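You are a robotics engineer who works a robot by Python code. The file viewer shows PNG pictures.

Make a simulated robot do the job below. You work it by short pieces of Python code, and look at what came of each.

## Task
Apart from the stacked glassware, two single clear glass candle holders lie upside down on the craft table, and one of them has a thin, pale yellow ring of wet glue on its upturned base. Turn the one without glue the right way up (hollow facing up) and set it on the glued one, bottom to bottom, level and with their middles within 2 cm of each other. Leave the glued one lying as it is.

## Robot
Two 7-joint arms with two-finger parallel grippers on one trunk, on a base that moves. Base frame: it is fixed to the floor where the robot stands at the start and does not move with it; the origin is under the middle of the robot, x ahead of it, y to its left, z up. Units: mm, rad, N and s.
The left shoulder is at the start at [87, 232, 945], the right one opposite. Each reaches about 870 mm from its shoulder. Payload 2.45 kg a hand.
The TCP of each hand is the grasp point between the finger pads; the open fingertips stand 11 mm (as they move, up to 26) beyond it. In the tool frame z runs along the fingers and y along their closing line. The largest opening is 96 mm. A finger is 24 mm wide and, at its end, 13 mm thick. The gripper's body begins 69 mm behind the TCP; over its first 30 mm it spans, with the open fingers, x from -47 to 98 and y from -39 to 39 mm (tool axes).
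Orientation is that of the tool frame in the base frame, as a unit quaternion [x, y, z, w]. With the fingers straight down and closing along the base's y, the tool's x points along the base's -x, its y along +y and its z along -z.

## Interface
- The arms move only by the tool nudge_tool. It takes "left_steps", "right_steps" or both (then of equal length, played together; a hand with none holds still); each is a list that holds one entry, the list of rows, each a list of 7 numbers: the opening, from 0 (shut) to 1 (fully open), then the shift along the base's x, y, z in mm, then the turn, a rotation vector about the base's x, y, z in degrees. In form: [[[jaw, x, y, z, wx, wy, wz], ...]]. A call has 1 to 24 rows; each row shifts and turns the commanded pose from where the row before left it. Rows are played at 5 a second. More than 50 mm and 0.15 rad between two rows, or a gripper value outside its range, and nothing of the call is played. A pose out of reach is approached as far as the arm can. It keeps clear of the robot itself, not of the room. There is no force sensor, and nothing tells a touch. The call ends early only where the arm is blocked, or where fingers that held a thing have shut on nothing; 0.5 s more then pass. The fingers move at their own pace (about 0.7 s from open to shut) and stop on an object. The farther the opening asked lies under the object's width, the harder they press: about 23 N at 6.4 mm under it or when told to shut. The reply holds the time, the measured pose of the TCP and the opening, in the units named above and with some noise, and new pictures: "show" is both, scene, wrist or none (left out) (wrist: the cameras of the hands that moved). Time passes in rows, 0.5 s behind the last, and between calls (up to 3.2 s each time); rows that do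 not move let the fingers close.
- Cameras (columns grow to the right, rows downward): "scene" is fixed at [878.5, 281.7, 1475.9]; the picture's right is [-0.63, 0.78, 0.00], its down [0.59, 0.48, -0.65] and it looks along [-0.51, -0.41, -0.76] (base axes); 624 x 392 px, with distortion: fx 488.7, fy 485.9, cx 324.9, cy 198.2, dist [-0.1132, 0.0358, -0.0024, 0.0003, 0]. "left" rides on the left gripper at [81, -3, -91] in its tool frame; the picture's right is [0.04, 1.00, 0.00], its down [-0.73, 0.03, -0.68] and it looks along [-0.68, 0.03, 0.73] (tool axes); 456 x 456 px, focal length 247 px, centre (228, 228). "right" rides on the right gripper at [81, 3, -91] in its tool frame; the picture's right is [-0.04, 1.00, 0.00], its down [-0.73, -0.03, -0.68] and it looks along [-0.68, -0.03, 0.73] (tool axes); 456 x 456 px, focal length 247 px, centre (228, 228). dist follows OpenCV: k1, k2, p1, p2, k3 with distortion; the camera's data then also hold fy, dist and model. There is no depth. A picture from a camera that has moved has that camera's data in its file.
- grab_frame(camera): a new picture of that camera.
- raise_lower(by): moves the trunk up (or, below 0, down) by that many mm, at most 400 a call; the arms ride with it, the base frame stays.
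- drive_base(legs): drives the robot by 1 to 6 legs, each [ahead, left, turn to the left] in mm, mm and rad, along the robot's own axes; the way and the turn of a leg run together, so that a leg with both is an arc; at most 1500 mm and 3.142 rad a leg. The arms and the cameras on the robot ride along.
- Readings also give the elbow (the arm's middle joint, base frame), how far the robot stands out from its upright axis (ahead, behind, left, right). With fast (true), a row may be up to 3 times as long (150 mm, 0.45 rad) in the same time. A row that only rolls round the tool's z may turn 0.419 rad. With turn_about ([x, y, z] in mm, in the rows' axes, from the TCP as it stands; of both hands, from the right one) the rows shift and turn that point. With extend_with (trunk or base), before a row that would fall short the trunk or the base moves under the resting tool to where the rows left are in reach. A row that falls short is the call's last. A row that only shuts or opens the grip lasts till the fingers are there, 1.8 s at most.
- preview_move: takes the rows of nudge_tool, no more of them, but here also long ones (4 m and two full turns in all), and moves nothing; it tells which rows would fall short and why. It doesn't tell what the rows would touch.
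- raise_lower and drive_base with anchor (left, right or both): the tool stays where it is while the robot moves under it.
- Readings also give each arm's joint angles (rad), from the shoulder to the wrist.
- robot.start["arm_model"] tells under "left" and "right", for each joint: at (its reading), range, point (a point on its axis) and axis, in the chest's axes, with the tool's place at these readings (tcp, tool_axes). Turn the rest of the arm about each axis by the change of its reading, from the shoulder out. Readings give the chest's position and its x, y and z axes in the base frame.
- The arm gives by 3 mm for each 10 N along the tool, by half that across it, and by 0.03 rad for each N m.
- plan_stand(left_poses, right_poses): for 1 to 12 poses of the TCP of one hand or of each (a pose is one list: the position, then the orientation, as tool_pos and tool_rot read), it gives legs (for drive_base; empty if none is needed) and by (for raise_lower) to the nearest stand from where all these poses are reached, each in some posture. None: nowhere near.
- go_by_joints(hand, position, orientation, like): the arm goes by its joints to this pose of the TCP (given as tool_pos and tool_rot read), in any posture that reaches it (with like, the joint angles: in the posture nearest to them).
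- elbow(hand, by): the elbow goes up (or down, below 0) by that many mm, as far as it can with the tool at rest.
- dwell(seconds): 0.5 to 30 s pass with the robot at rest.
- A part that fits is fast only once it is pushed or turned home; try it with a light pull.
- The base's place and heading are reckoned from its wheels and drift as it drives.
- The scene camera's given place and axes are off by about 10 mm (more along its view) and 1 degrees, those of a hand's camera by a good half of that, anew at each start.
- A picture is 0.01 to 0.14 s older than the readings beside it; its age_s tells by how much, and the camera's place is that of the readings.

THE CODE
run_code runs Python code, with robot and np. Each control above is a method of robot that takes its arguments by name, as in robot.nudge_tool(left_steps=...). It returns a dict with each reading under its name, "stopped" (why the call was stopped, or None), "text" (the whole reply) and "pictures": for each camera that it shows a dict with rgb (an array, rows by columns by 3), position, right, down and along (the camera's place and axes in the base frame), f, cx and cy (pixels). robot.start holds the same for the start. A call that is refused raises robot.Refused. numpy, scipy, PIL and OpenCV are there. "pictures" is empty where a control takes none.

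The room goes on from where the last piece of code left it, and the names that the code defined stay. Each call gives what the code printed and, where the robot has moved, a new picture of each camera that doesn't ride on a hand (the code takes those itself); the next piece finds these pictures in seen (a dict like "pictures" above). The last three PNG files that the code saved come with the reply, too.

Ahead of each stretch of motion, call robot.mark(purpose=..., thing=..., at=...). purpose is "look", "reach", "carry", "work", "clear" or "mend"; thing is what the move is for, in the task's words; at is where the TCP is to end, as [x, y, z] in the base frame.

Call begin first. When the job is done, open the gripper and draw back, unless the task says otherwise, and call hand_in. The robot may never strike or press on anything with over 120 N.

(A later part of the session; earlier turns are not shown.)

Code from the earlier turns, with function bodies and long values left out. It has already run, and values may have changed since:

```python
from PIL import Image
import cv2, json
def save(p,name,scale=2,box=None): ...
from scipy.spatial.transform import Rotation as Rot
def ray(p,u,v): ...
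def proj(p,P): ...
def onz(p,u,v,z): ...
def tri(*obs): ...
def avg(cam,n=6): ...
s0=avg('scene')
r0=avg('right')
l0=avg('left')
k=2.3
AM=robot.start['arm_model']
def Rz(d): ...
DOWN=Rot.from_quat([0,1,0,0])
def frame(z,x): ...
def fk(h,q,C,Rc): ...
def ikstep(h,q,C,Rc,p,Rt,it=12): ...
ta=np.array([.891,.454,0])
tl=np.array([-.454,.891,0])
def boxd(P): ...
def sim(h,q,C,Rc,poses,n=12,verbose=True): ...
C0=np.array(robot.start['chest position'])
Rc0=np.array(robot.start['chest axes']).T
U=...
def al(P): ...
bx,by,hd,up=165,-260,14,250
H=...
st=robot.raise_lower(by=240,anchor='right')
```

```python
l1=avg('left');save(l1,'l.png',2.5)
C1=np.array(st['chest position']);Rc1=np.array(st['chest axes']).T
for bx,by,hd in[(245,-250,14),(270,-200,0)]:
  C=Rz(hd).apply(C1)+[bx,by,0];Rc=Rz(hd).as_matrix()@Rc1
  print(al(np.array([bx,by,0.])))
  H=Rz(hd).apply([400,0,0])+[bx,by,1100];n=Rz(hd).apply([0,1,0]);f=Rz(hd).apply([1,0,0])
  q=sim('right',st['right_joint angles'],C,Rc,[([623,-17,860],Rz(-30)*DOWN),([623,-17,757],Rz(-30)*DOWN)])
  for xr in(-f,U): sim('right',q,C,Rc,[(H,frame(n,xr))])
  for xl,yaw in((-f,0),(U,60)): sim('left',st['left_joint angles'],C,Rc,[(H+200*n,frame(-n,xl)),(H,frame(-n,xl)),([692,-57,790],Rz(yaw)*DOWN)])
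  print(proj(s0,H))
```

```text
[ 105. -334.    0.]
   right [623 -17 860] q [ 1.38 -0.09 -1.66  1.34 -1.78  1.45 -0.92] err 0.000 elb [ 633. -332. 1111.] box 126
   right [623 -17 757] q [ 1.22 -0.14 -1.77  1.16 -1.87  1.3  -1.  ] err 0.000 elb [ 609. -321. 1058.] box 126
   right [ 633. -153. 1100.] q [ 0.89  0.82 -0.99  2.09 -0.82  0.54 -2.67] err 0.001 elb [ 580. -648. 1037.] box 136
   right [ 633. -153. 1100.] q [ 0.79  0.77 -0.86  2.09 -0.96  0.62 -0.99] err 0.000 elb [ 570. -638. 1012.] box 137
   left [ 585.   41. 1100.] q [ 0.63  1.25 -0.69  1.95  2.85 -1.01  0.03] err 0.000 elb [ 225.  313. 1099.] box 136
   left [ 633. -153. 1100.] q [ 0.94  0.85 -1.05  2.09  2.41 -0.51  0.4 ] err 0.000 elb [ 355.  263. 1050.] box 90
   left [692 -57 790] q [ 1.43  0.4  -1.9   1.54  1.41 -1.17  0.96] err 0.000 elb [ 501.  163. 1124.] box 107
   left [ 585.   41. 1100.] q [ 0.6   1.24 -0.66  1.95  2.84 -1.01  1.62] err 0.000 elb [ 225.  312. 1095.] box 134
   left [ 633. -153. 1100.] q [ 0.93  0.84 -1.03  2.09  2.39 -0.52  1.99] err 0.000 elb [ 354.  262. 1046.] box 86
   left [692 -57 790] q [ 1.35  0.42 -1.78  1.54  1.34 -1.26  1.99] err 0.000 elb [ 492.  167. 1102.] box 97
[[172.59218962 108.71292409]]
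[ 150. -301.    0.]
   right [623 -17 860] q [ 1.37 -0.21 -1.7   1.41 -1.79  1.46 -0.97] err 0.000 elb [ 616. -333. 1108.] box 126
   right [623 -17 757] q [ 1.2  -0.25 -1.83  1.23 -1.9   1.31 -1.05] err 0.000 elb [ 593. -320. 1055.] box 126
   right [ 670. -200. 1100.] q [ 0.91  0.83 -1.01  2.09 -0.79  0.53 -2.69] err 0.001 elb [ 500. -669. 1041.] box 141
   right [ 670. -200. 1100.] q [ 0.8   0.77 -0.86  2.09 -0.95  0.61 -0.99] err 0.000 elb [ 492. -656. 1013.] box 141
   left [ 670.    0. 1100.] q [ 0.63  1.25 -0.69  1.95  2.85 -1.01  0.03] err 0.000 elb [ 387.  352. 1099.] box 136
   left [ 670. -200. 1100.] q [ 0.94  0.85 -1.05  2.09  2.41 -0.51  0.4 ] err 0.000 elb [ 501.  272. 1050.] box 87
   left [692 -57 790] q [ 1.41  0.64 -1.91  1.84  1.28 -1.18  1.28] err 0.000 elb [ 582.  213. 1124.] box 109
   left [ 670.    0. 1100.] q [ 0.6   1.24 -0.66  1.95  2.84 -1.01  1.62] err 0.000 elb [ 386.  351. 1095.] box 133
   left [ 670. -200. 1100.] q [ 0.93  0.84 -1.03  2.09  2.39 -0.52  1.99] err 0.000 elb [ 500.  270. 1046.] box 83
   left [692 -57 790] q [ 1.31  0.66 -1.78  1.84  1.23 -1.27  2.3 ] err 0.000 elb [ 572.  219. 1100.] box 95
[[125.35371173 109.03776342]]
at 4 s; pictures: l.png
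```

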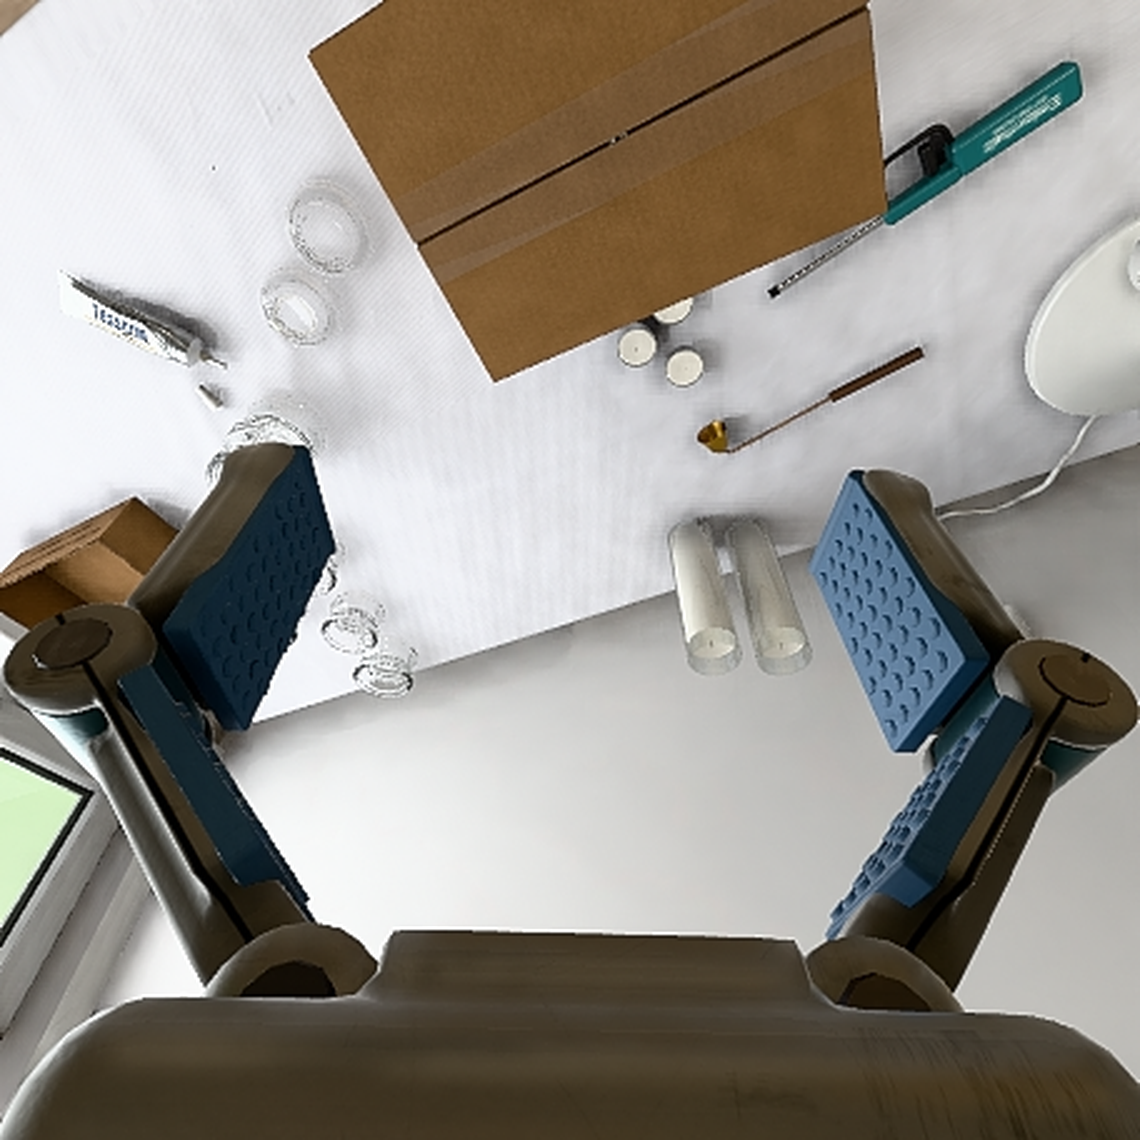

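```python
st=robot.drive_base(legs=[[208,-279,np.radians(14)]]);print(st['text'])
l2=avg('left');r2=avg('right');s2=avg('scene');save(l2,'l.png',2.5);save(r2,'r.png',2.5)
```

```text
t: 7.3
left_tool_pos: [714.8, 57.7, 1267.4]
left_tool_rot: [-0.114, 0.993, 0.0, -0.001]
left_opening: 96.2
left_joint angles: [2.075, 0.529, -1.466, 1.234, 1.861, -2.012, 0.792]
left_elbow: [455.6, 185.2, 1330.8]
right_tool_pos: [617.4, -341.1, 1015.2]
right_tool_rot: [-0.113, 0.994, 0.0, -0.002]
right_opening: 95.8
right_joint angles: [1.644, 0.885, -1.496, 2.323, -1.485, 1.63, -1.7]
right_elbow: [614.4, -660.7, 1200.2]
trunk travel left (down, up): [-358.0, 209.0]
robot x, y, heading: [242.8, -256.0, 0.227]
stands out: [583.0, 304.0, 451.0, 546.0]
chest position: [256.9, -251.9, 1190.1]
chest axes: [[0.9734, 0.2253, -0.0405], [-0.2255, 0.9742, 0.0008], [0.0396, 0.0083, 0.9992]]
at 7 s; pictures: scene, l.png, r.png
```

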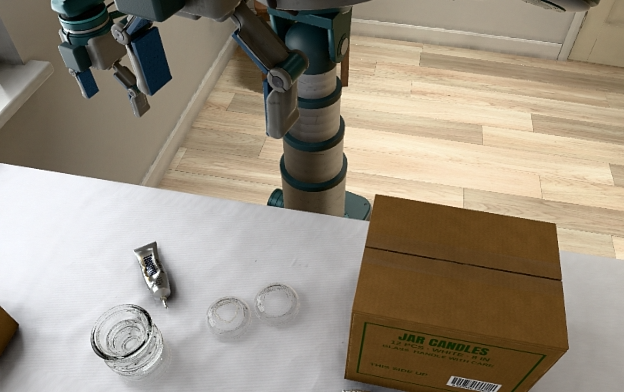

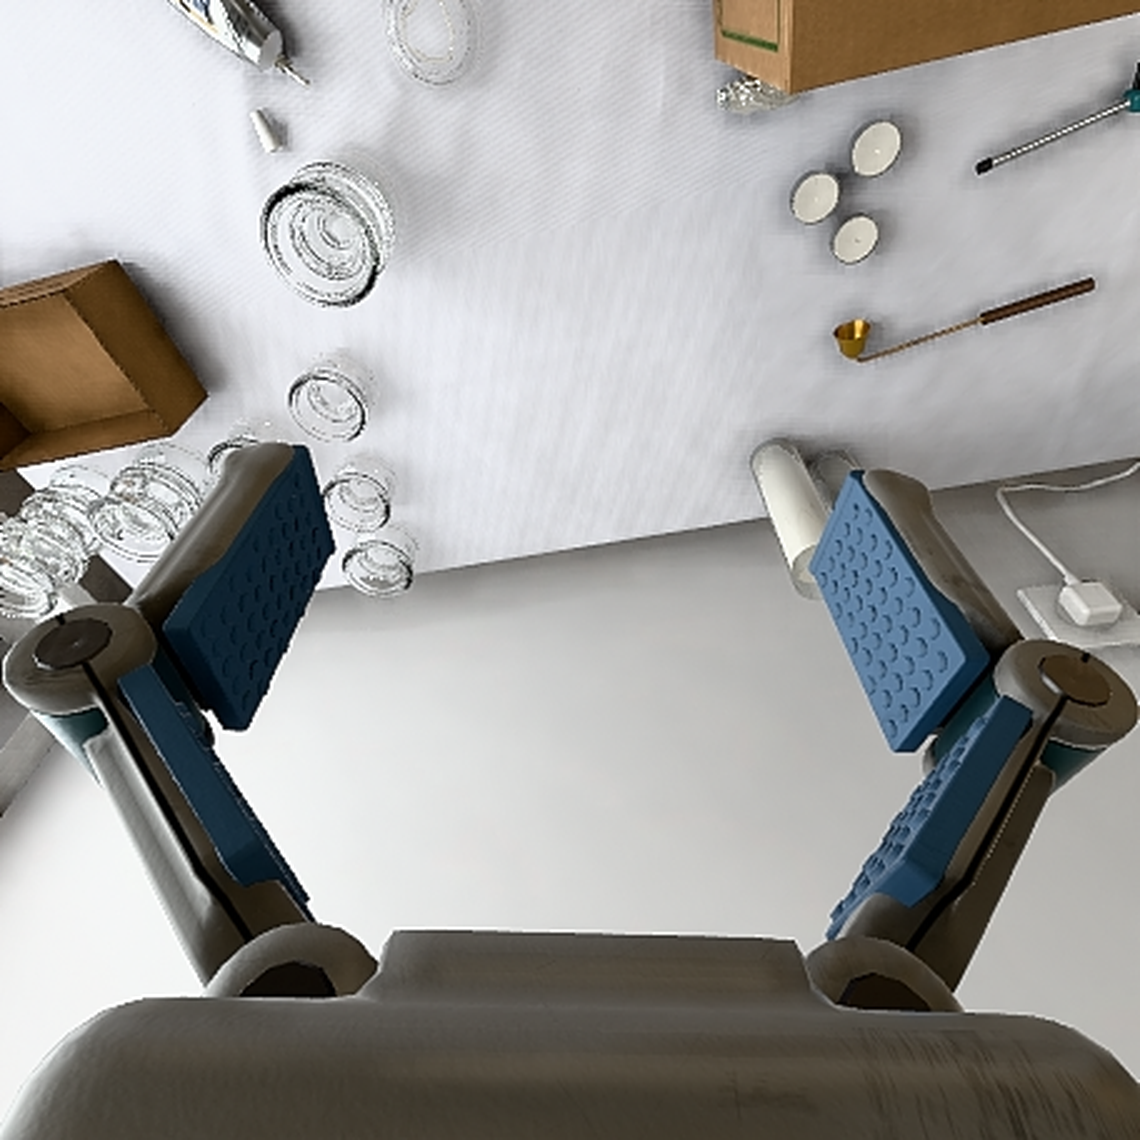

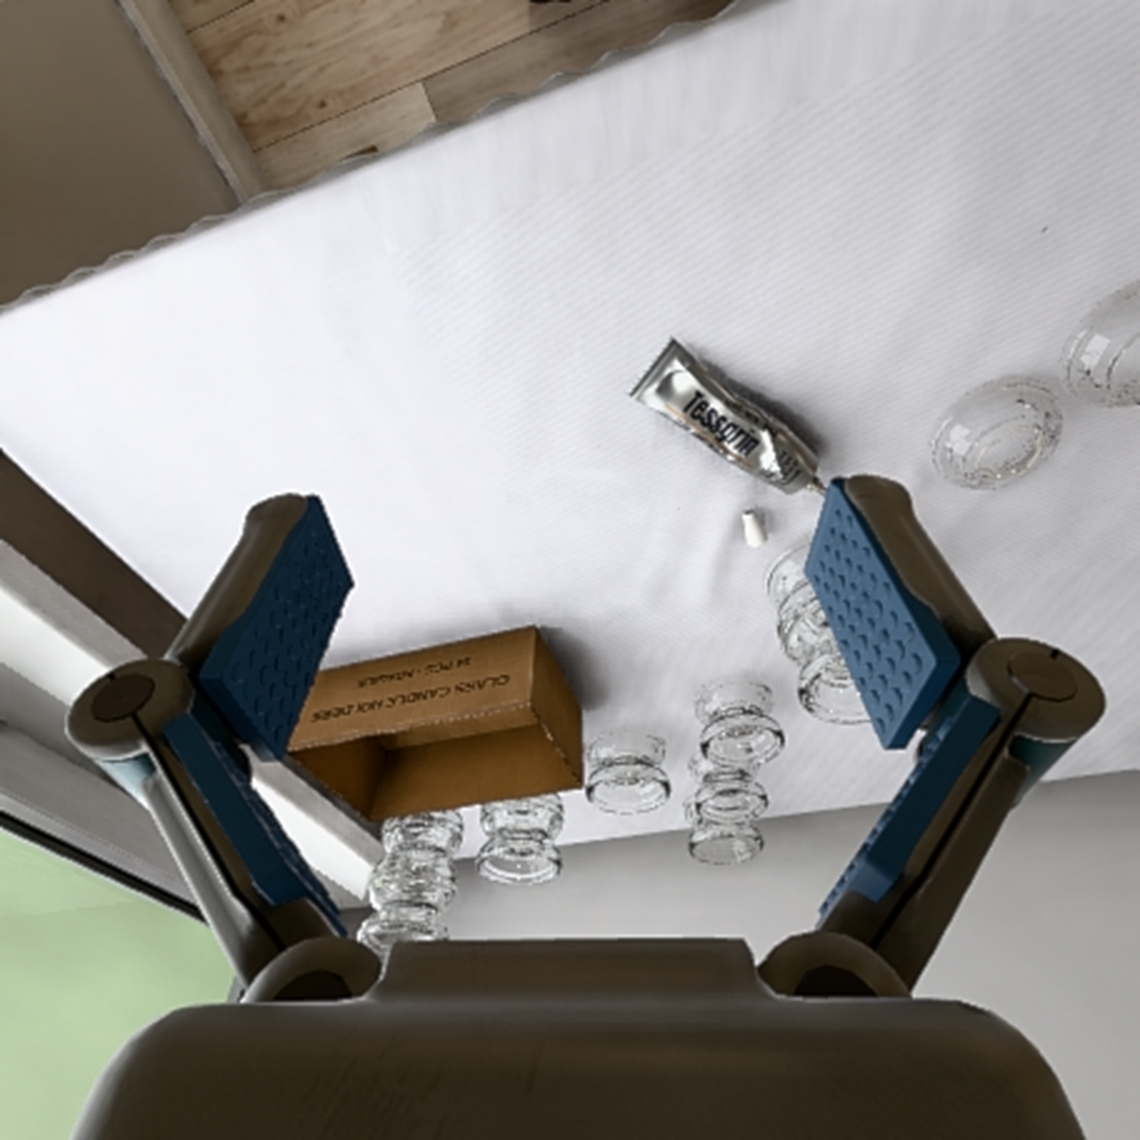

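```python
c=2.5
print('speck',tri((r0,270.2,220.8),(l1,213.5/c,167/c)),tri((r0,270.2,220.8),(r2,1044/c,229/c)))
print('glued',tri((r0,288,260.5),(l1,298/c,305/c)),tri((l2,430/c,28/c),(r2,997/c,431/c)))
print('free',tri((r0,313,237),(l1,329/c,224/c)))
print('cap',tri((l2,265/c,130/c),(r2,753/c,527/c)),tri((r0,234.5,288),(l1,209/c,395/c)))
print('stack top',tri((l2,322/c,245/c),(r2,843/c,690/c)))
cmd={h:[np.array(st[h+'_tool_pos'],float),Rot.from_quat(st[h+'_tool_rot']),1.0] for h in('left','right')}
def ease(s): return s*s*(3-2*s)
def path(h,p,r,n,jaw=None,via=None,rs=(0,1)):
    p0,r0_,j0=cmd[h];p=np.array(p,float);r=r0_ if r is None else r;jaw=j0 if jaw is None else jaw
    pts=[p0]+[np.array(v,float) for v in(via or[])]+[p];rv=(r*r0_.inv()).as_rotvec();out=[]
    for i in range(1,n+1):
        t=i/n;s=.25*t+.75*ease(t);b=list(pts)
        while len(b)>1:b=[(1-s)*x+s*y for x,y in zip(b,b[1:])]
        u=np.clip((t-rs[0])/(rs[1]-rs[0]),0,1);u=.5*u+.5*ease(u)
        out.append([b[0],Rot.from_rotvec(rv*u)*r0_,jaw])
    return out
def rows(h,ps):
    a=cmd[h];o=[]
    for b in ps:
        o.append([float(b[2]),*map(float,b[0]-a[0]),*map(float,(b[1]*a[1].inv()).as_rotvec(degrees=True))]);a=b
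    return o
def play(preview=False,**ps):
    global st
    kw={h+'_steps':[rows(h,p)] for h,p in ps.items()}
    if preview:
        for h,v in kw.items():
            v=np.array(v[0]);print(h,'max step',np.linalg.norm(v[:,1:4],axis=1).max().round(1),np.radians(np.linalg.norm(v[:,4:],axis=1).max()).round(3))
        print(robot.preview_move(**kw)['text']);return
    st=robot.nudge_tool(**kw)
    for h,p in ps.items():cmd[h]=list(p[-1])
    print('stopped',st['stopped']);print(st['text'])
    for h in cmd:print(h,'err',(np.array(st[h+'_tool_pos'])-cmd[h][0]).round(1),(Rot.from_quat(st[h+'_tool_rot'])*cmd[h][1].inv()).as_rotvec(degrees=True).round(2))
hd=13;n=Rz(hd).apply([0,1,0]);f=Rz(hd).apply([1,0,0]);H=np.array([625,-140,1110.])
pr=path('right',[615,-25,870],Rz(-30)*DOWN,13,via=[[615,-120,980]])
play(True,right=pr)
play(True,left=path('left',H+100*n,frame(-n,-f),18))
```

```text
speck (array([567.1, -96.2, 753.9]), [2.6, 2.6]) (array([577.9, -95.7, 744.9]), [0.3, 0.3])
glued (array([674. , -51.4, 762.2]), [2.4, 2.4]) (array([680.3, -56.8, 761.8]), [2.2, 2.2])
free (array([606.1,  -9.5, 759.1]), [4.4, 4.4])
cap (array([ 777.7, -177.1,  762.8]), [4.4, 4.4]) (array([ 769.9, -167.4,  763.3]), [2.8, 2.8])
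stack top (array([ 825.1, -111.7,  854. ]), [10.4, 10.4])
right_steps max step 37.9 0.072
every row is in reach
left_steps max step 16.6 0.109
every row is in reach
at 7 s; pictures: scene
```

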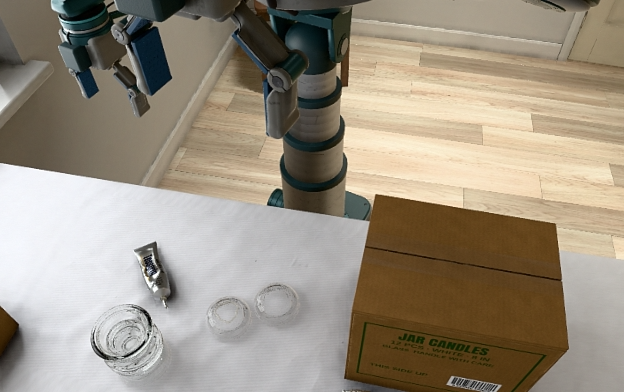

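```python
robot.mark(purpose='reach',thing='candle holder without glue',at=[612,-13,757])
play(right=path('right',[611,-20,865],Rz(-31)*DOWN,13,via=[[612,-70,975]]))
r3=avg('right');save(r3,'r.png',2.5)
```

```text
stopped None
t: 10.4
left_tool_pos: [713.3, 61.5, 1267.3]
left_tool_rot: [-0.114, 0.993, 0.0, -0.001]
left_opening: 96.2
left_joint angles: [2.075, 0.527, -1.466, 1.236, 1.862, -2.012, 0.796]
left_elbow: [455.6, 185.2, 1330.8]
right_tool_pos: [609.8, -18.9, 861.4]
right_tool_rot: [0.267, 0.964, 0.001, 0.001]
right_opening: 95.8
right_joint angles: [1.403, -0.099, -1.686, 1.395, -1.761, 1.442, -0.857]
right_elbow: [628.4, -337.0, 1113.2]
right joints allow a turn about the tool's z of: [4.189, -2.094]
trunk travel left (down, up): [-358.0, 209.0]
robot x, y, heading: [242.7, -255.5, 0.227]
stands out: [583.0, 303.0, 454.0, 291.0]
chest position: [256.3, -248.8, 1190.4]
chest axes: [[0.9734, 0.2253, -0.0411], [-0.2256, 0.9742, -0.002], [0.0396, 0.0112, 0.9992]]
left err [-1.5  3.8 -0.1] [0. 0. 0.]
right err [-1.2  1.1 -3.6] [ 0.08 -0.14  0.04]
at 10 s; pictures: scene, r.png
```

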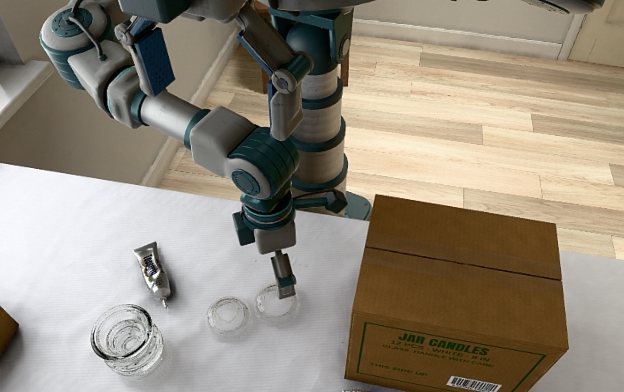

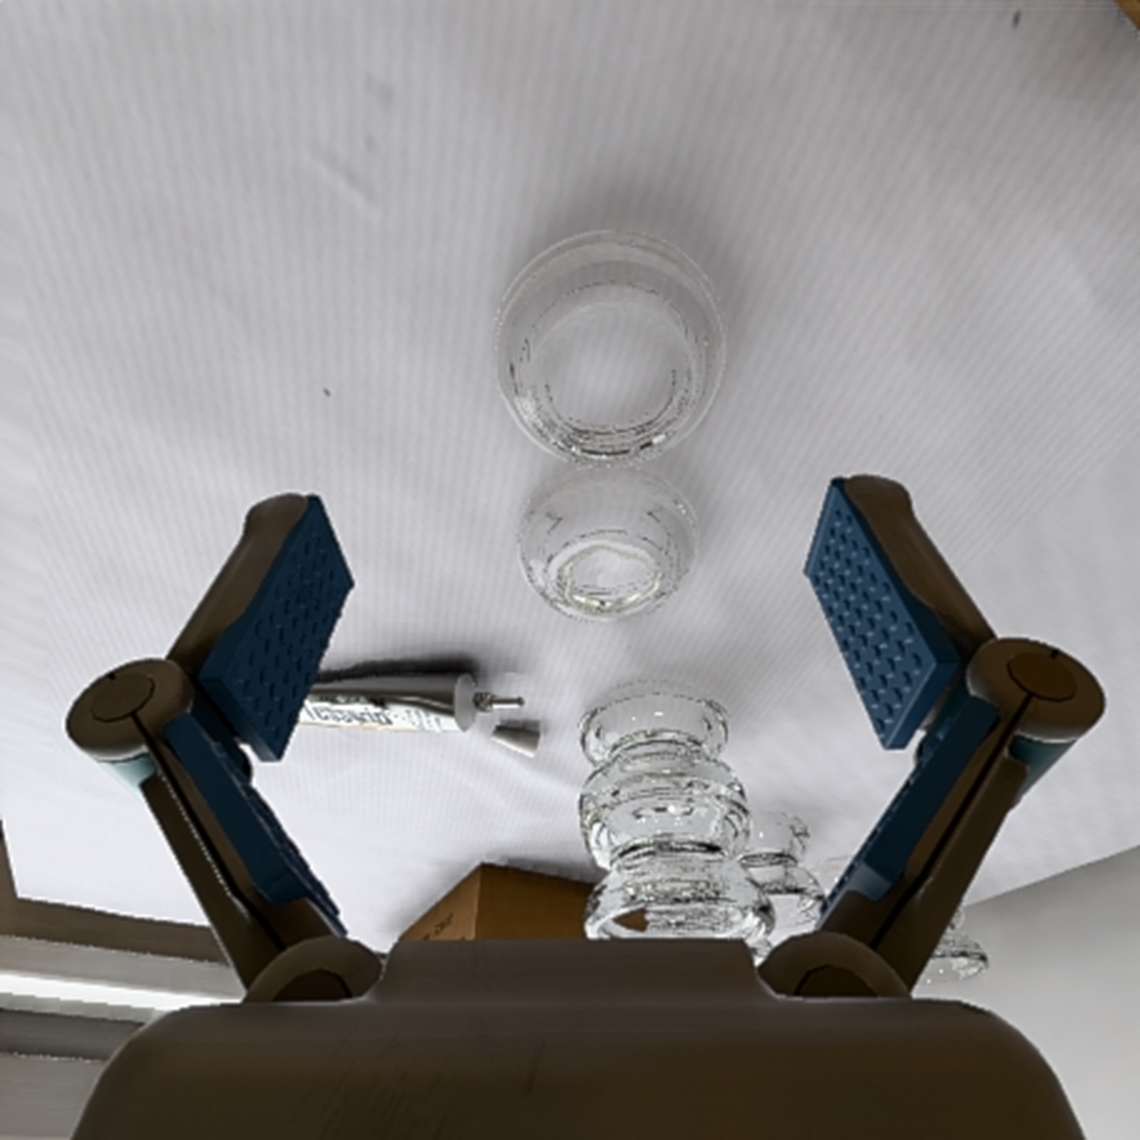

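```python
s3=avg('scene');save(s3,'s.png',6,(210,120,410,330))
def enh(p,name,scale,box,lo=120,hi=235):
    a=np.clip((p['rgb'].astype(float)-lo)/(hi-lo)*255,0,255).astype(np.uint8);save(a,name,scale,box)
enh(r3,'r.png',7,(170,80,320,260))
def pose(h,s=None):
    s=s or st;return np.array(s[h+'_tool_pos'],float),Rot.from_quat(s[h+'_tool_rot'])
p,r=pose('right');st3=st
for uv in[(348,203),(340,214),(335,190)]:
  o,d=ray(s3,*uv);o=r.inv().apply(o-p);d=r.inv().apply(d)
  print([ (o+d*(y-o[1])/d[1]).round() for y in(-40,0,40)])
print(proj(s3,[p,p+r.apply([0,50,11]),p+r.apply([0,-50,11]),p+r.apply([81,3,-91]),p+r.apply([-81,3,-91])]))
print('speck',tri((r2,1044/c,229/c),(r3,326/c,392/c)),tri((r0,270.2,220.8),(r3,326/c,392/c)))
print('box corner',onz(r3,1140/c,32/c,745),onz(r3,1115/c,0,745))
```

```text
[array([123., -40., -42.]), array([105.,   0., -94.]), array([  86.,   40., -146.])]
[array([110., -40., -20.]), array([ 93.,   0., -75.]), array([  76.,   40., -129.])]
[array([101., -40., -81.]), array([  85.,    0., -129.]), array([  68.,   40., -178.])]
[[280.5227214  261.85755225]
 [291.19213964 293.06766349]
 [271.69407825 240.63006616]
 [332.82402817 210.56264342]
 [217.37959829 243.40012953]]
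speck (array([ 579.1, -100.4,  752.2]), [1.9, 1.9]) (array([578.4, -98.7, 749.2]), [4.1, 4.1])
box corner [627.22017734 143.33291855 745.        ] [616.81030083 138.2828096  745.        ]
at 10 s; pictures: s.png, r.png
```

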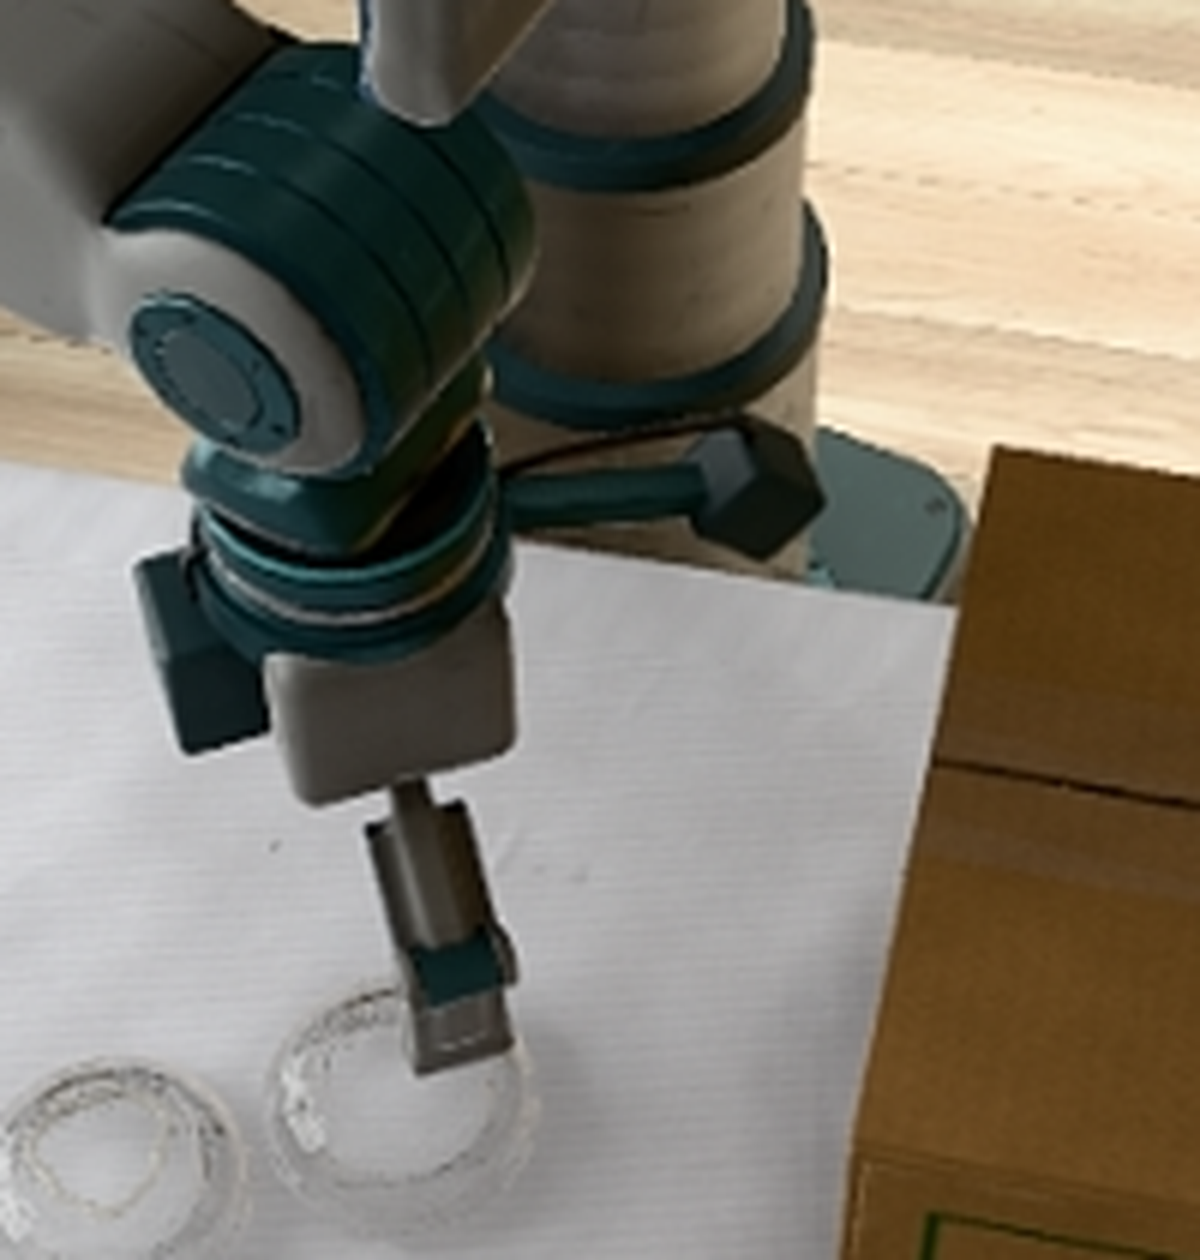

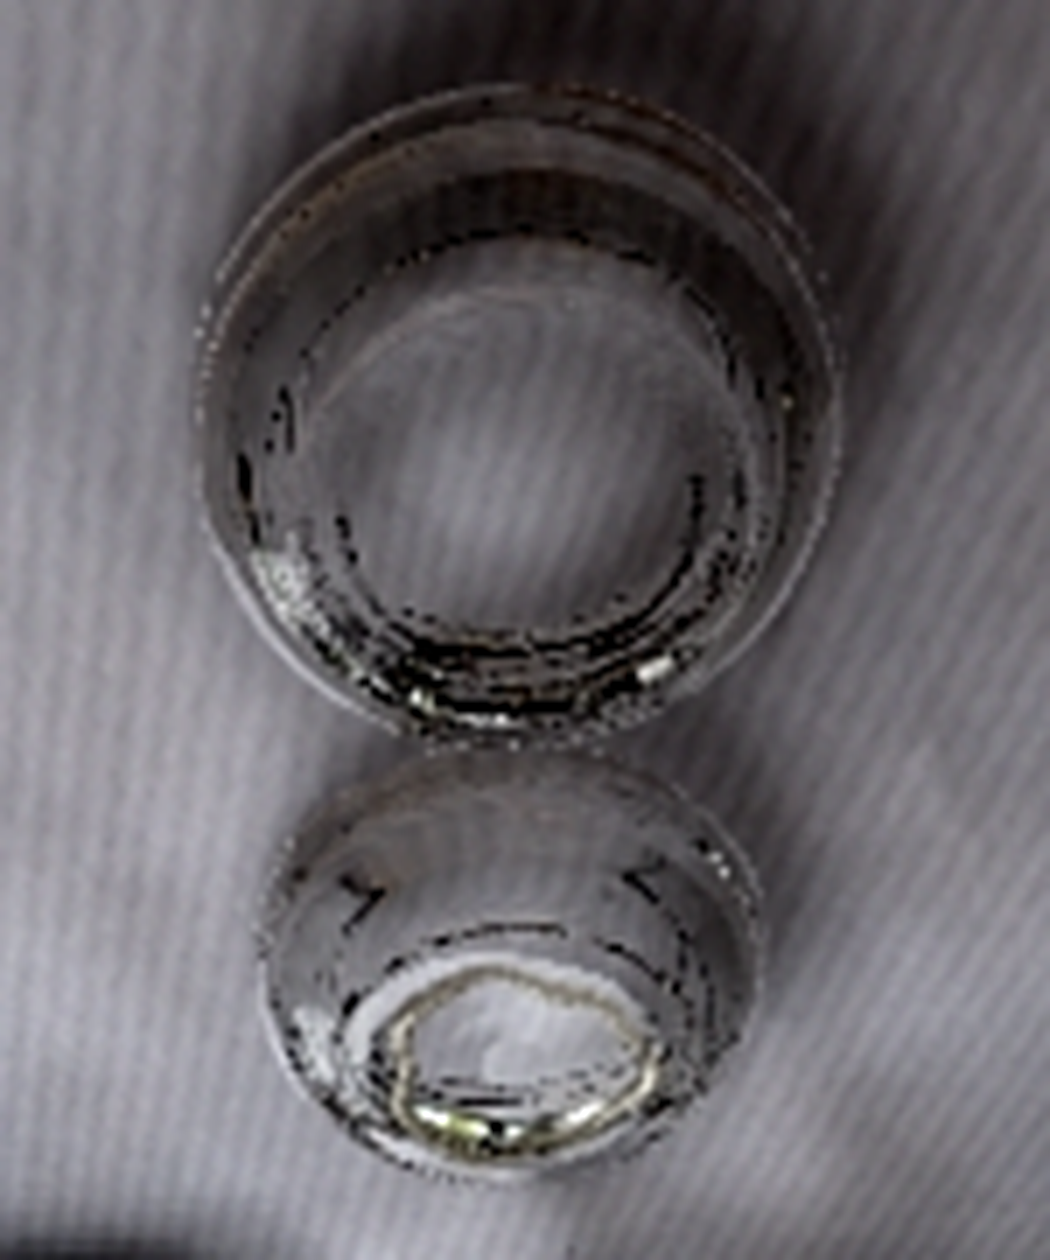

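```python
def tcam(pic,p,r):
    q=dict(pic);q['position']=r.inv().apply(pic['position']-p)
    for k_ in('right','down','along'):q[k_]=r.inv().apply(pic[k_])
    return q
tr=tcam(r3,p,r);print({k_:np.round(tr[k_],3) for k_ in('position','right','down','along')})
print(proj(tr,[[12,-48,11],[-12,-48,11],[12,48,11],[-12,48,11]])*2.5)
def fingers(pic,name,b1=(60,170,160,320),b2=(310,170,410,320)):
    a=(255*(pic['rgb']/255.)**.55).astype(np.uint8)
    save(np.concatenate([a[b1[1]:b1[3],b1[0]:b1[2]],a[b2[1]:b2[3],b2[0]:b2[2]]],1),name,7)
fingers(r3,'f.png');fingers(l2,'f2.png')
save(r3,'r.png',8,(180,255,340,385))
```

```text
{'position': array([ 80.22 ,   3.913, -91.102]), 'right': array([-0.037,  0.999,  0.001]), 'down': array([-0.734, -0.027, -0.678]), 'along': array([-0.678, -0.026,  0.735])}
[[321.88460162 480.19659019]
 [354.94135885 569.1498988 ]
 [810.51034615 465.20702458]
 [785.87162608 557.58358706]]
at 10 s; pictures: f.png, f2.png, r.png
```

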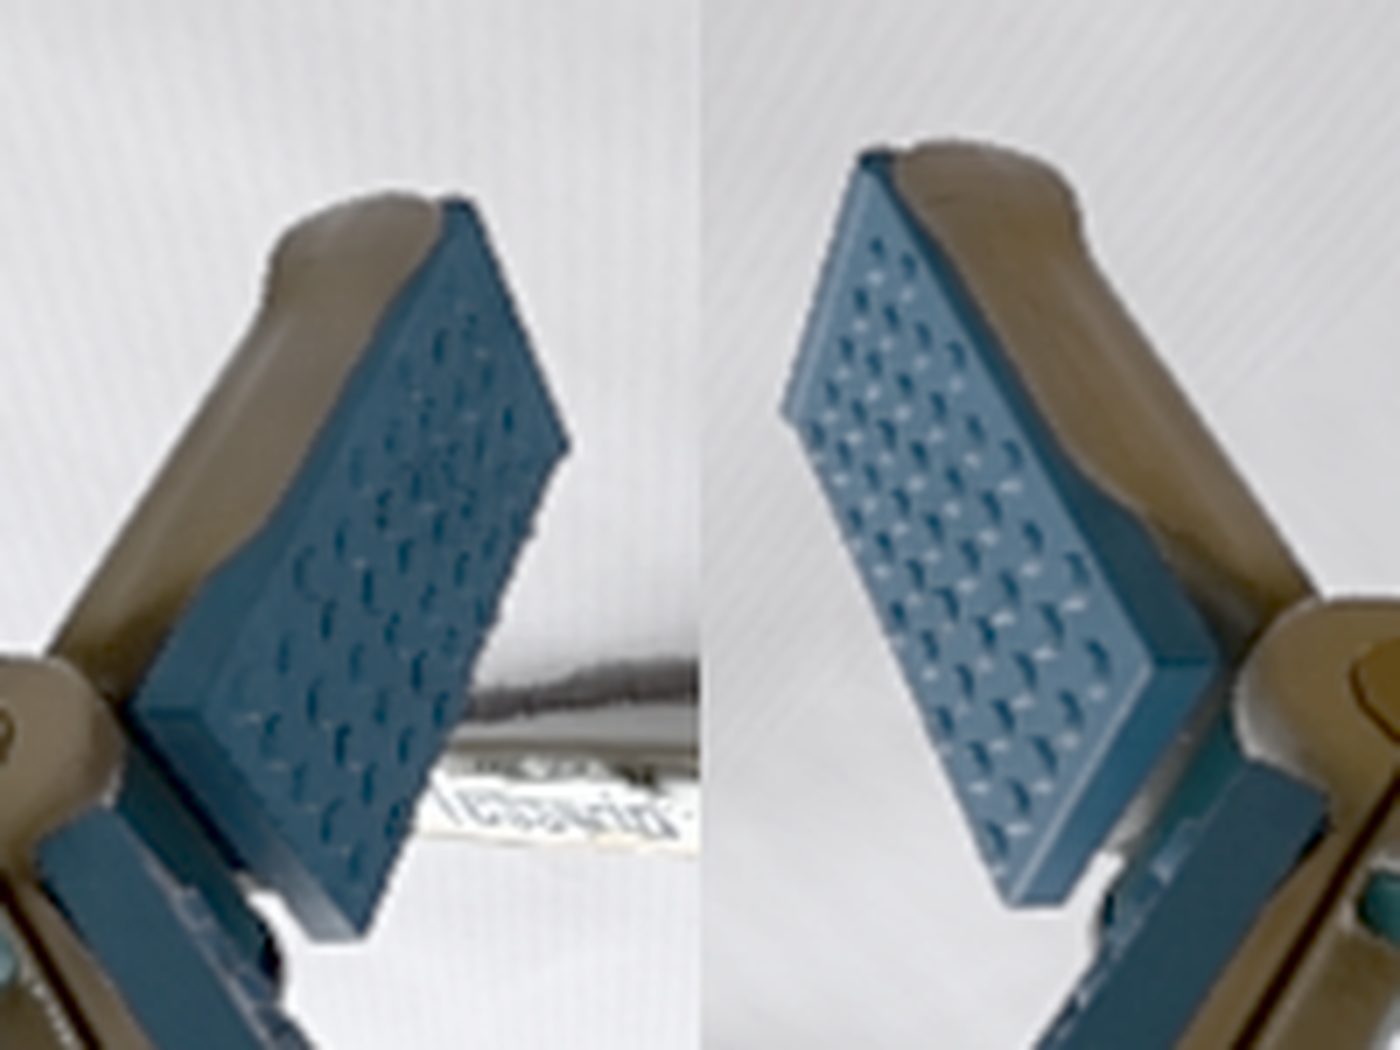

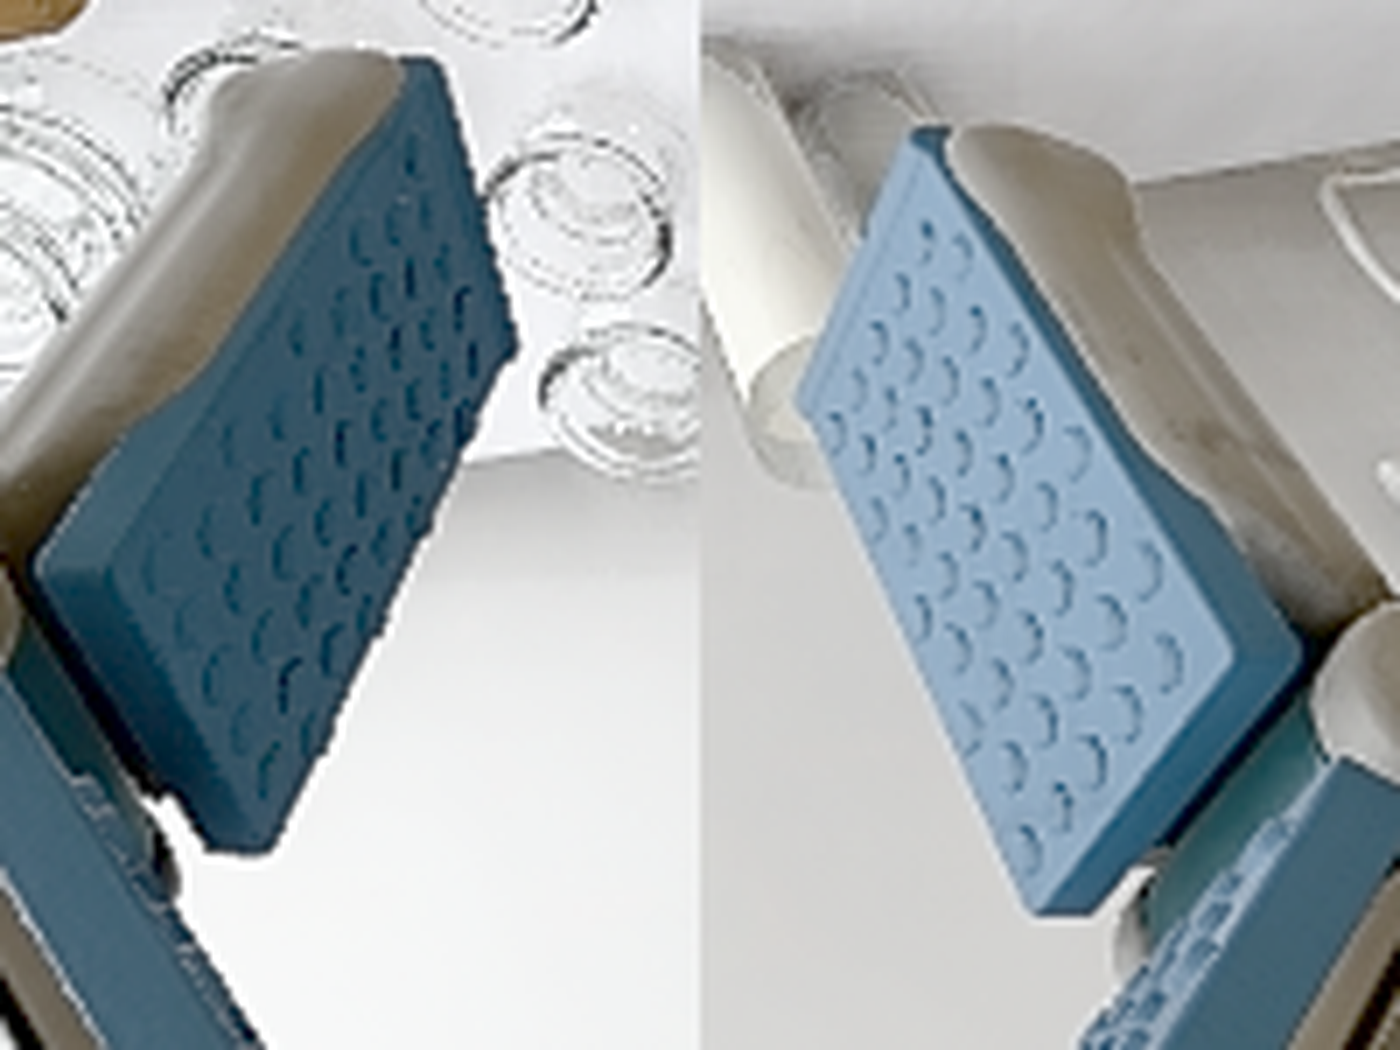

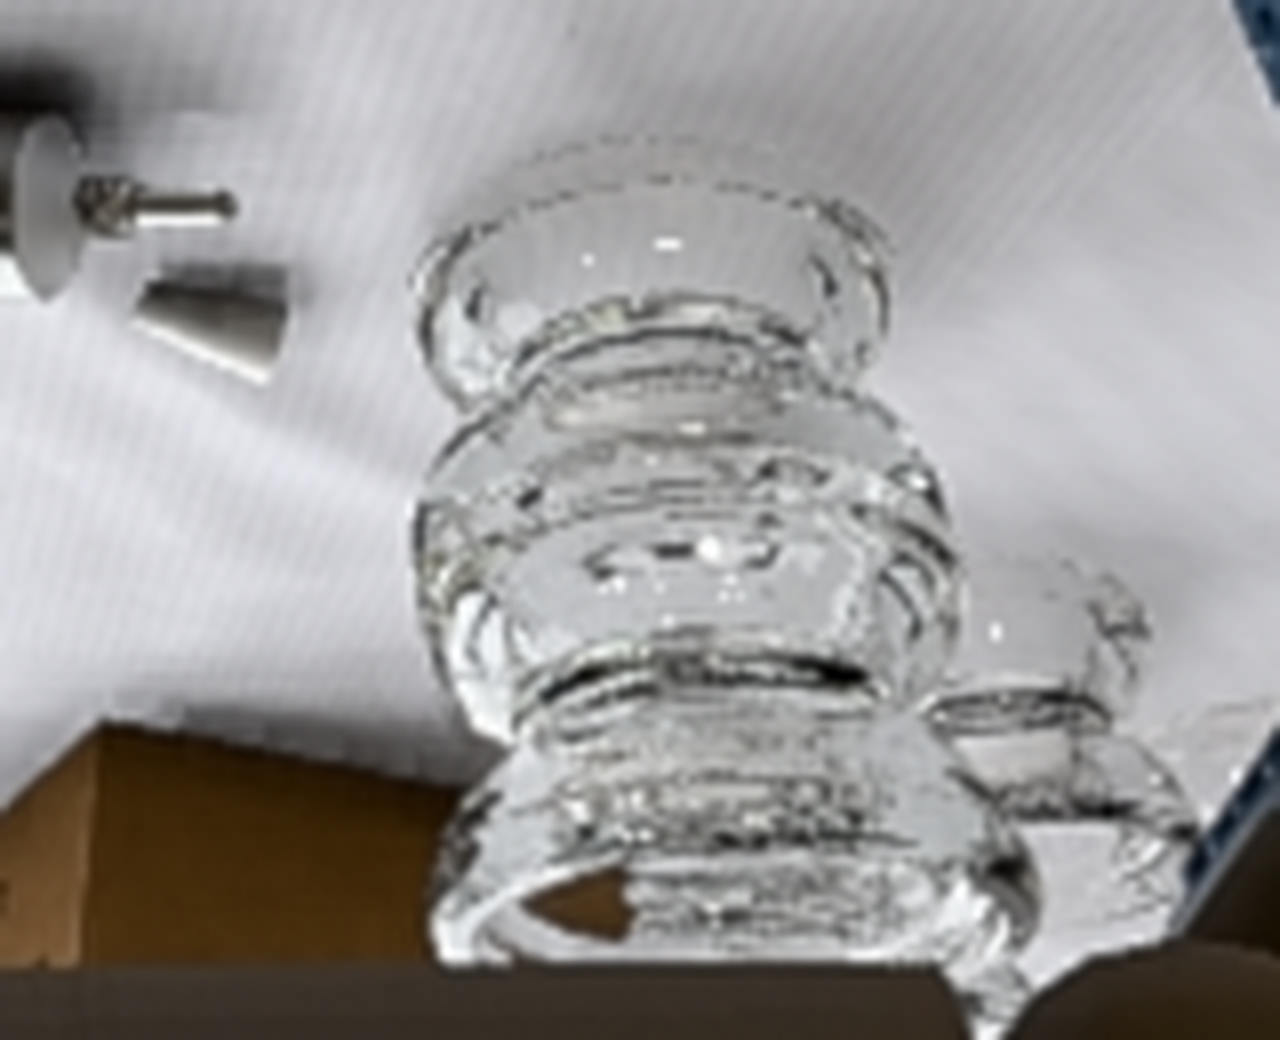

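```python
from scipy.optimize import least_squares
tlc=tcam(l2,np.array([714.8,57.7,1267.4]),Rot.from_quat([-0.114,0.993,0,-0.001]))
tlc['position']=np.array([81,-3,-91.]);tr['position']=np.array([81,3,-91.])
def FP(u,v): return ((60+u/7) if u<700 else 310+(u-700)/7,170+v/7)
fo={'right':[FP(*x) for x in[(470,201),(572,447),(192,714),(360,938),(861,155),(781,412),(1154,663),(1010,906)]],
    'left':[FP(*x) for x in[(438,60),(519,350),(108,570),(268,853),(912,131),(797,405),(1236,660),(1037,914)]]}
PICS={'s0':(s0,'scene',0),'r0':(r0,'right',0),'l0':(l0,'left',0),'l1':(l1,'left',0),'l2':(l2,'left',1),'r2':(r2,'right',1),'r3':(r3,'right',1)}
F={'speck':dict(s0=(255.8,261),r0=(270.2,221.2),l1=(85.4,66.8),r2=(417.8,91.6),r3=(130.6,156.9)),
'tip':dict(s0=(167.4,308.2),r0=(250,280.7),l0=(35,207.2),l1=(226/c,365/c),l2=(309/c,82/c),r3=(209.5,280.6)),
'sbox':dict(s0=(44/k,747/k),r0=(187.5,313.8),l1=(135/c,498/c),l2=(118/c,260/c),r2=(537/c,626/c),r3=(192.7,345.2)),
'sboxfar':dict(r0=(170+262/6,190+848/6),l2=(208/c,396/c),r2=(581/c,708/c)),
'tc1':dict(r2=(673/c,338/c),s0=(156.2,241),l1=(61/c,270/c)),
'tc2':dict(r2=(630/c,394/c),s0=(133.4,250)),
'bn':dict(s0=(863/k,447/k),l1=(309/c,52/c)),
'bf':dict(s0=(810/k,718/k),l0=(173.5,271),l1=(495/c,382/c),l2=(790/c,93/c)),
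'bs':dict(s0=(840/k,568/k),l1=(418/c,244/c)),
'bfl':dict(s0=(1307/k,803/k),l1=(887/c,216/c)),
'snuf':dict(l1=(922/c,353/c),l2=(1094/c,285/c)),
'tea1':dict(l1=(684/c,367/c),l2=(855/c,238/c)),'tea2':dict(l1=(636/c,346/c),l2=(815/c,198/c)),
'light':dict(l1=(773/c,292/c),l2=(983/c,165/c)),
'cap':dict(r0=(234.5,287.7),l0=(30.3,218.7),l1=(209/c,395/c),l2=(265/c,131/c),r2=(754/c,528/c),r3=(207,295.5))}
def corr(pic,x,dr=None):
    q=dict(pic);M=np.stack([pic['right'],pic['down'],pic['along']],1)
    pos=pic['position']+M@x[:3];M=M@Rot.from_rotvec(np.radians(x[3:6])).as_matrix()
    if dr is not None:
        D=Rz(dr[2]).as_matrix();pos=D@pos+[dr[0],dr[1],0];M=D@M
    q['position']=pos;q['right'],q['down'],q['along']=M.T;return q
IX={'scene':0,'right':6,'left':12}
def bundle():
    global X
    names=list(F);P0=[tri(*[(PICS[a][0],*uv) for a,uv in F[nm].items()])[0] for nm in names]
    def res(x,show=False):
        cs={a:corr(pc,x[IX[cm]:IX[cm]+6],None if late else x[18:21]) for a,(pc,cm,late) in PICS.items()}
        o=[x[:6]/[7,7,12,.7,.7,.7],x[6:12]/[3.5,3.5,6,.4,.4,.4],x[12:18]/[3.5,3.5,6,.4,.4,.4],x[18:21]/[5,5,.5],(x[21:26]-[11.5,48.3,48.7,11,-27])/[1,.5,1,.7,5]]
        w,yt,yr,zt_,zr=x[21:26]
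        G=[[a*w,s*y,z] for s in(-1,1) for y,z in((yt,zt_),(yr,zr)) for a in(1,-1)]
        for h,tc in(('right',tr),('left',tlc)):
            e=proj(corr(tc,x[IX[h]:IX[h]+6]),G)-fo[h];o.append(e.ravel()/.6)
            if show:print(h,'finger rms',e.std().round(2))
        for i,nm in enumerate(names):
            P=x[26+3*i:29+3*i];e=np.array([proj(cs[a],P)[0]-uv for a,uv in F[nm].items()]);o.append(e.ravel()/.6)
            if show:print(nm,P.round(1),np.linalg.norm(e,axis=1).round(1))
        return np.concatenate(o)
    s=least_squares(res,np.r_[np.zeros(21),11.5,48.3,48.7,11,-27,np.ravel(P0)],loss='soft_l1',f_scale=2);X=s.x;res(X,True)
    sd=np.sqrt(np.diag(np.linalg.inv(s.jac.T@s.jac)))
    for a,b in((0,6),(6,12),(12,18),(18,21),(21,26),(26,29)):print(X[a:b].round(2),'+-',sd[a:b].round(2))
np.set_printoptions(suppress=True,linewidth=150)
bundle()
def cal(pic,cm): return corr(pic,X[IX[cm]:IX[cm]+6],X[18:21] if cm=='scene' else None)
```

```text
right finger rms 0.45
left finger rms 0.48
speck [ 583.2 -102.5  746.5] [0.5 0.6 0.3 0.6 0.4]
tip [ 748.6 -139.4  765. ] [0.6 0.2 0.5 0.3 1.  0.7]
sbox [ 931.1 -314.1  748.6] [0.4 0.7 1.1 0.3 0.4 0.6]
sboxfar [1055.5 -251.4  743.2] [0.4 0.5 0.8]
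tc1 [ 672.2 -272.   747.9] [0.3 0.7 0.7]
tc2 [ 710.6 -288.3  748.2] [0.2 0.2]
bn [488.8  66.2 965.4] [0.4 0.3]
bf [651.2 148.8 965.4] [0.4 0.8 0.5 0.2]
bs [569.8 108.3 967.7] [0.4 0.5]
bfl [541.4 365.5 970. ] [0.1 0.1]
snuf [703.2 545.  757.7] [0.2 0.2]
tea1 [729.3 314.5 758.5] [0.1 0.1]
tea2 [711.7 264.9 757.2] [0.2 0.2]
light [653.8 383.4 757.1] [0.2 0.1]
cap [ 791.5 -176.3  752.7] [0.6 1.3 0.5 1.  0.9 0.7]
[11.26  0.59  3.3  -0.14 -0.1  -0.47] +- [2.89 3.32 2.47 0.26 0.21 0.19]
[ 0.   -4.4   6.2  -0.72 -0.34  0.09] +- [0.37 0.58 1.22 0.15 0.16 0.1 ]
[-1.75  0.02 12.79 -0.4  -0.04 -0.72] +- [0.25 0.53 1.16 0.1  0.11 0.09]
[ 2.29 -2.48 -0.02] +- [0.79 1.41 0.11]
[ 11.54  48.01  49.59  10.81 -30.96] +- [0.14 0.43 0.47 0.69 0.79]
[ 583.23 -102.53  746.5 ] +- [0.75 0.83 1.32]
at 10 s; pictures: none, as the robot has not moved
```

```python
def cp(pts,sc,o): return np.array(pts,float)/sc+o
SIL=[('r3',0,cp([(520,84),(400,107),(300,172),(215,295),(197,410),(215,535),(275,640),(360,715),(515,752),(680,700),(770,615),(825,510),(843,400),(820,275),(740,165),(630,100)],7,(170,80))),
('r3',1,cp([(370,775),(290,845),(258,940),(275,1040),(335,1120),(420,1168),(510,1180),(620,1150),(710,1075),(765,950),(735,860),(650,785)],7,(170,80))),
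('s0',0,cp([(900,140),(760,190),(680,275),(652,380),(690,515),(890,620),(1090,520),(1155,385),(1125,255),(1030,170)],11,(195,270))),
('s0',1,cp([(380,287),(240,335),(150,425),(120,540),(170,680),(340,772),(490,740),(600,610),(625,520),(590,395),(500,315)],11,(195,270))),
('l0',1,cp([(350,113),(310,150),(293,210),(320,280),(380,330),(440,347),(500,340),(528,295)],6,(0,140))),
('r0',1,cp([(610,415),(635,470),(700,498),(780,470),(815,405),(790,360),(720,345),(650,368)],6,(170,190)))]
def calp(a):
    pc,cm,late=PICS[a];return corr(pc,X[IX[cm]:IX[cm]+6],None if late else X[18:21])
th=np.linspace(0,2*np.pi,72,endpoint=False)
def shape(Rm,h,rb,h1):
    prof=[(Rm-1.5,0),(Rm,2)]+[(rb+(Rm-rb)*np.cos(t),h1+(h-h1)*np.sin(t)) for t in np.linspace(0,np.pi/2,9)]
    return np.concatenate([np.stack([r_*np.cos(th),r_*np.sin(th),0*th+z],1) for r_,z in prof])
dirs=np.stack([np.cos(np.linspace(0,2*np.pi,180)),np.sin(np.linspace(0,2*np.pi,180))],1)
def sdist(uv,pts): return (pts@dirs.T-(uv@dirs.T).max(0)).max(1)
def fitshape(z0=746,sz=1.5):
    def res(x):
        o=[sdist(proj(calp(a),shape(*x[5:9])+[x[2*i],x[2*i+1],x[4]]),pts)/(.5 if a[:2] in('r3','r4') else 1.2) for a,i,pts in SIL]
        return np.concatenate(o+[[(x[4]-z0)/sz,(x[7]-23)/4,(x[8]-7)/4]])
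    s=least_squares(res,[618,-15,688,-57,746,37,28,23,7]);print(s.x.round(1),np.sqrt(np.diag(np.linalg.inv(s.jac.T@s.jac))).round(1),s.fun.std());return s.x
Y=fitshape()
print('stack top',tri((calp('l2'),322/c,245/c),(calp('s0'),121.3,331.6),(calp('r0'),267,331)))
def overlay(pic,rings,name,sc,box,lo=None,hi=235):
    a=pic['rgb'] if lo is None else np.clip((pic['rgb'].astype(float)-lo)/(hi-lo)*255,0,255).astype(np.uint8)
    im=np.array(Image.fromarray(a).crop(box).resize((int((box[2]-box[0])*sc),int((box[3]-box[1])*sc)),Image.LANCZOS))
    for P,col in rings:
        for u in (proj(pic,P)-box[:2])*sc:cv2.circle(im,(int(u[0]),int(u[1])),2,col,-1)
    Image.fromarray(im).save(name)
def ring(cn,r_,z=0): return np.stack([r_*np.cos(th),r_*np.sin(th),0*th+z],1)+cn
RG=[(ring([Y[2*i],Y[2*i+1],Y[4]],r_,z),col) for i in(0,1) for r_,z,col in((Y[5],2,(255,0,0)),(Y[7],Y[6],(0,200,0)))]
overlay(calp('r2'),RG,'r2.png',11,(360,105,456,205),120)
overlay(calp('r3'),RG,'r.png',7,(170,80,320,260),100)
```

```text
[624.6 -13.5 692.6 -56.1 746.9  37.3  22.4  23.4   3.3] [0.3 0.2 0.5 0.3 0.8 0.2 1.9 3.2 2. ] 1.088139594134489
stack top (array([ 829.5, -106.3,  848.6]), [0.5, 2.8, 2.7])
at 10 s; pictures: r2.png, r.png
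```

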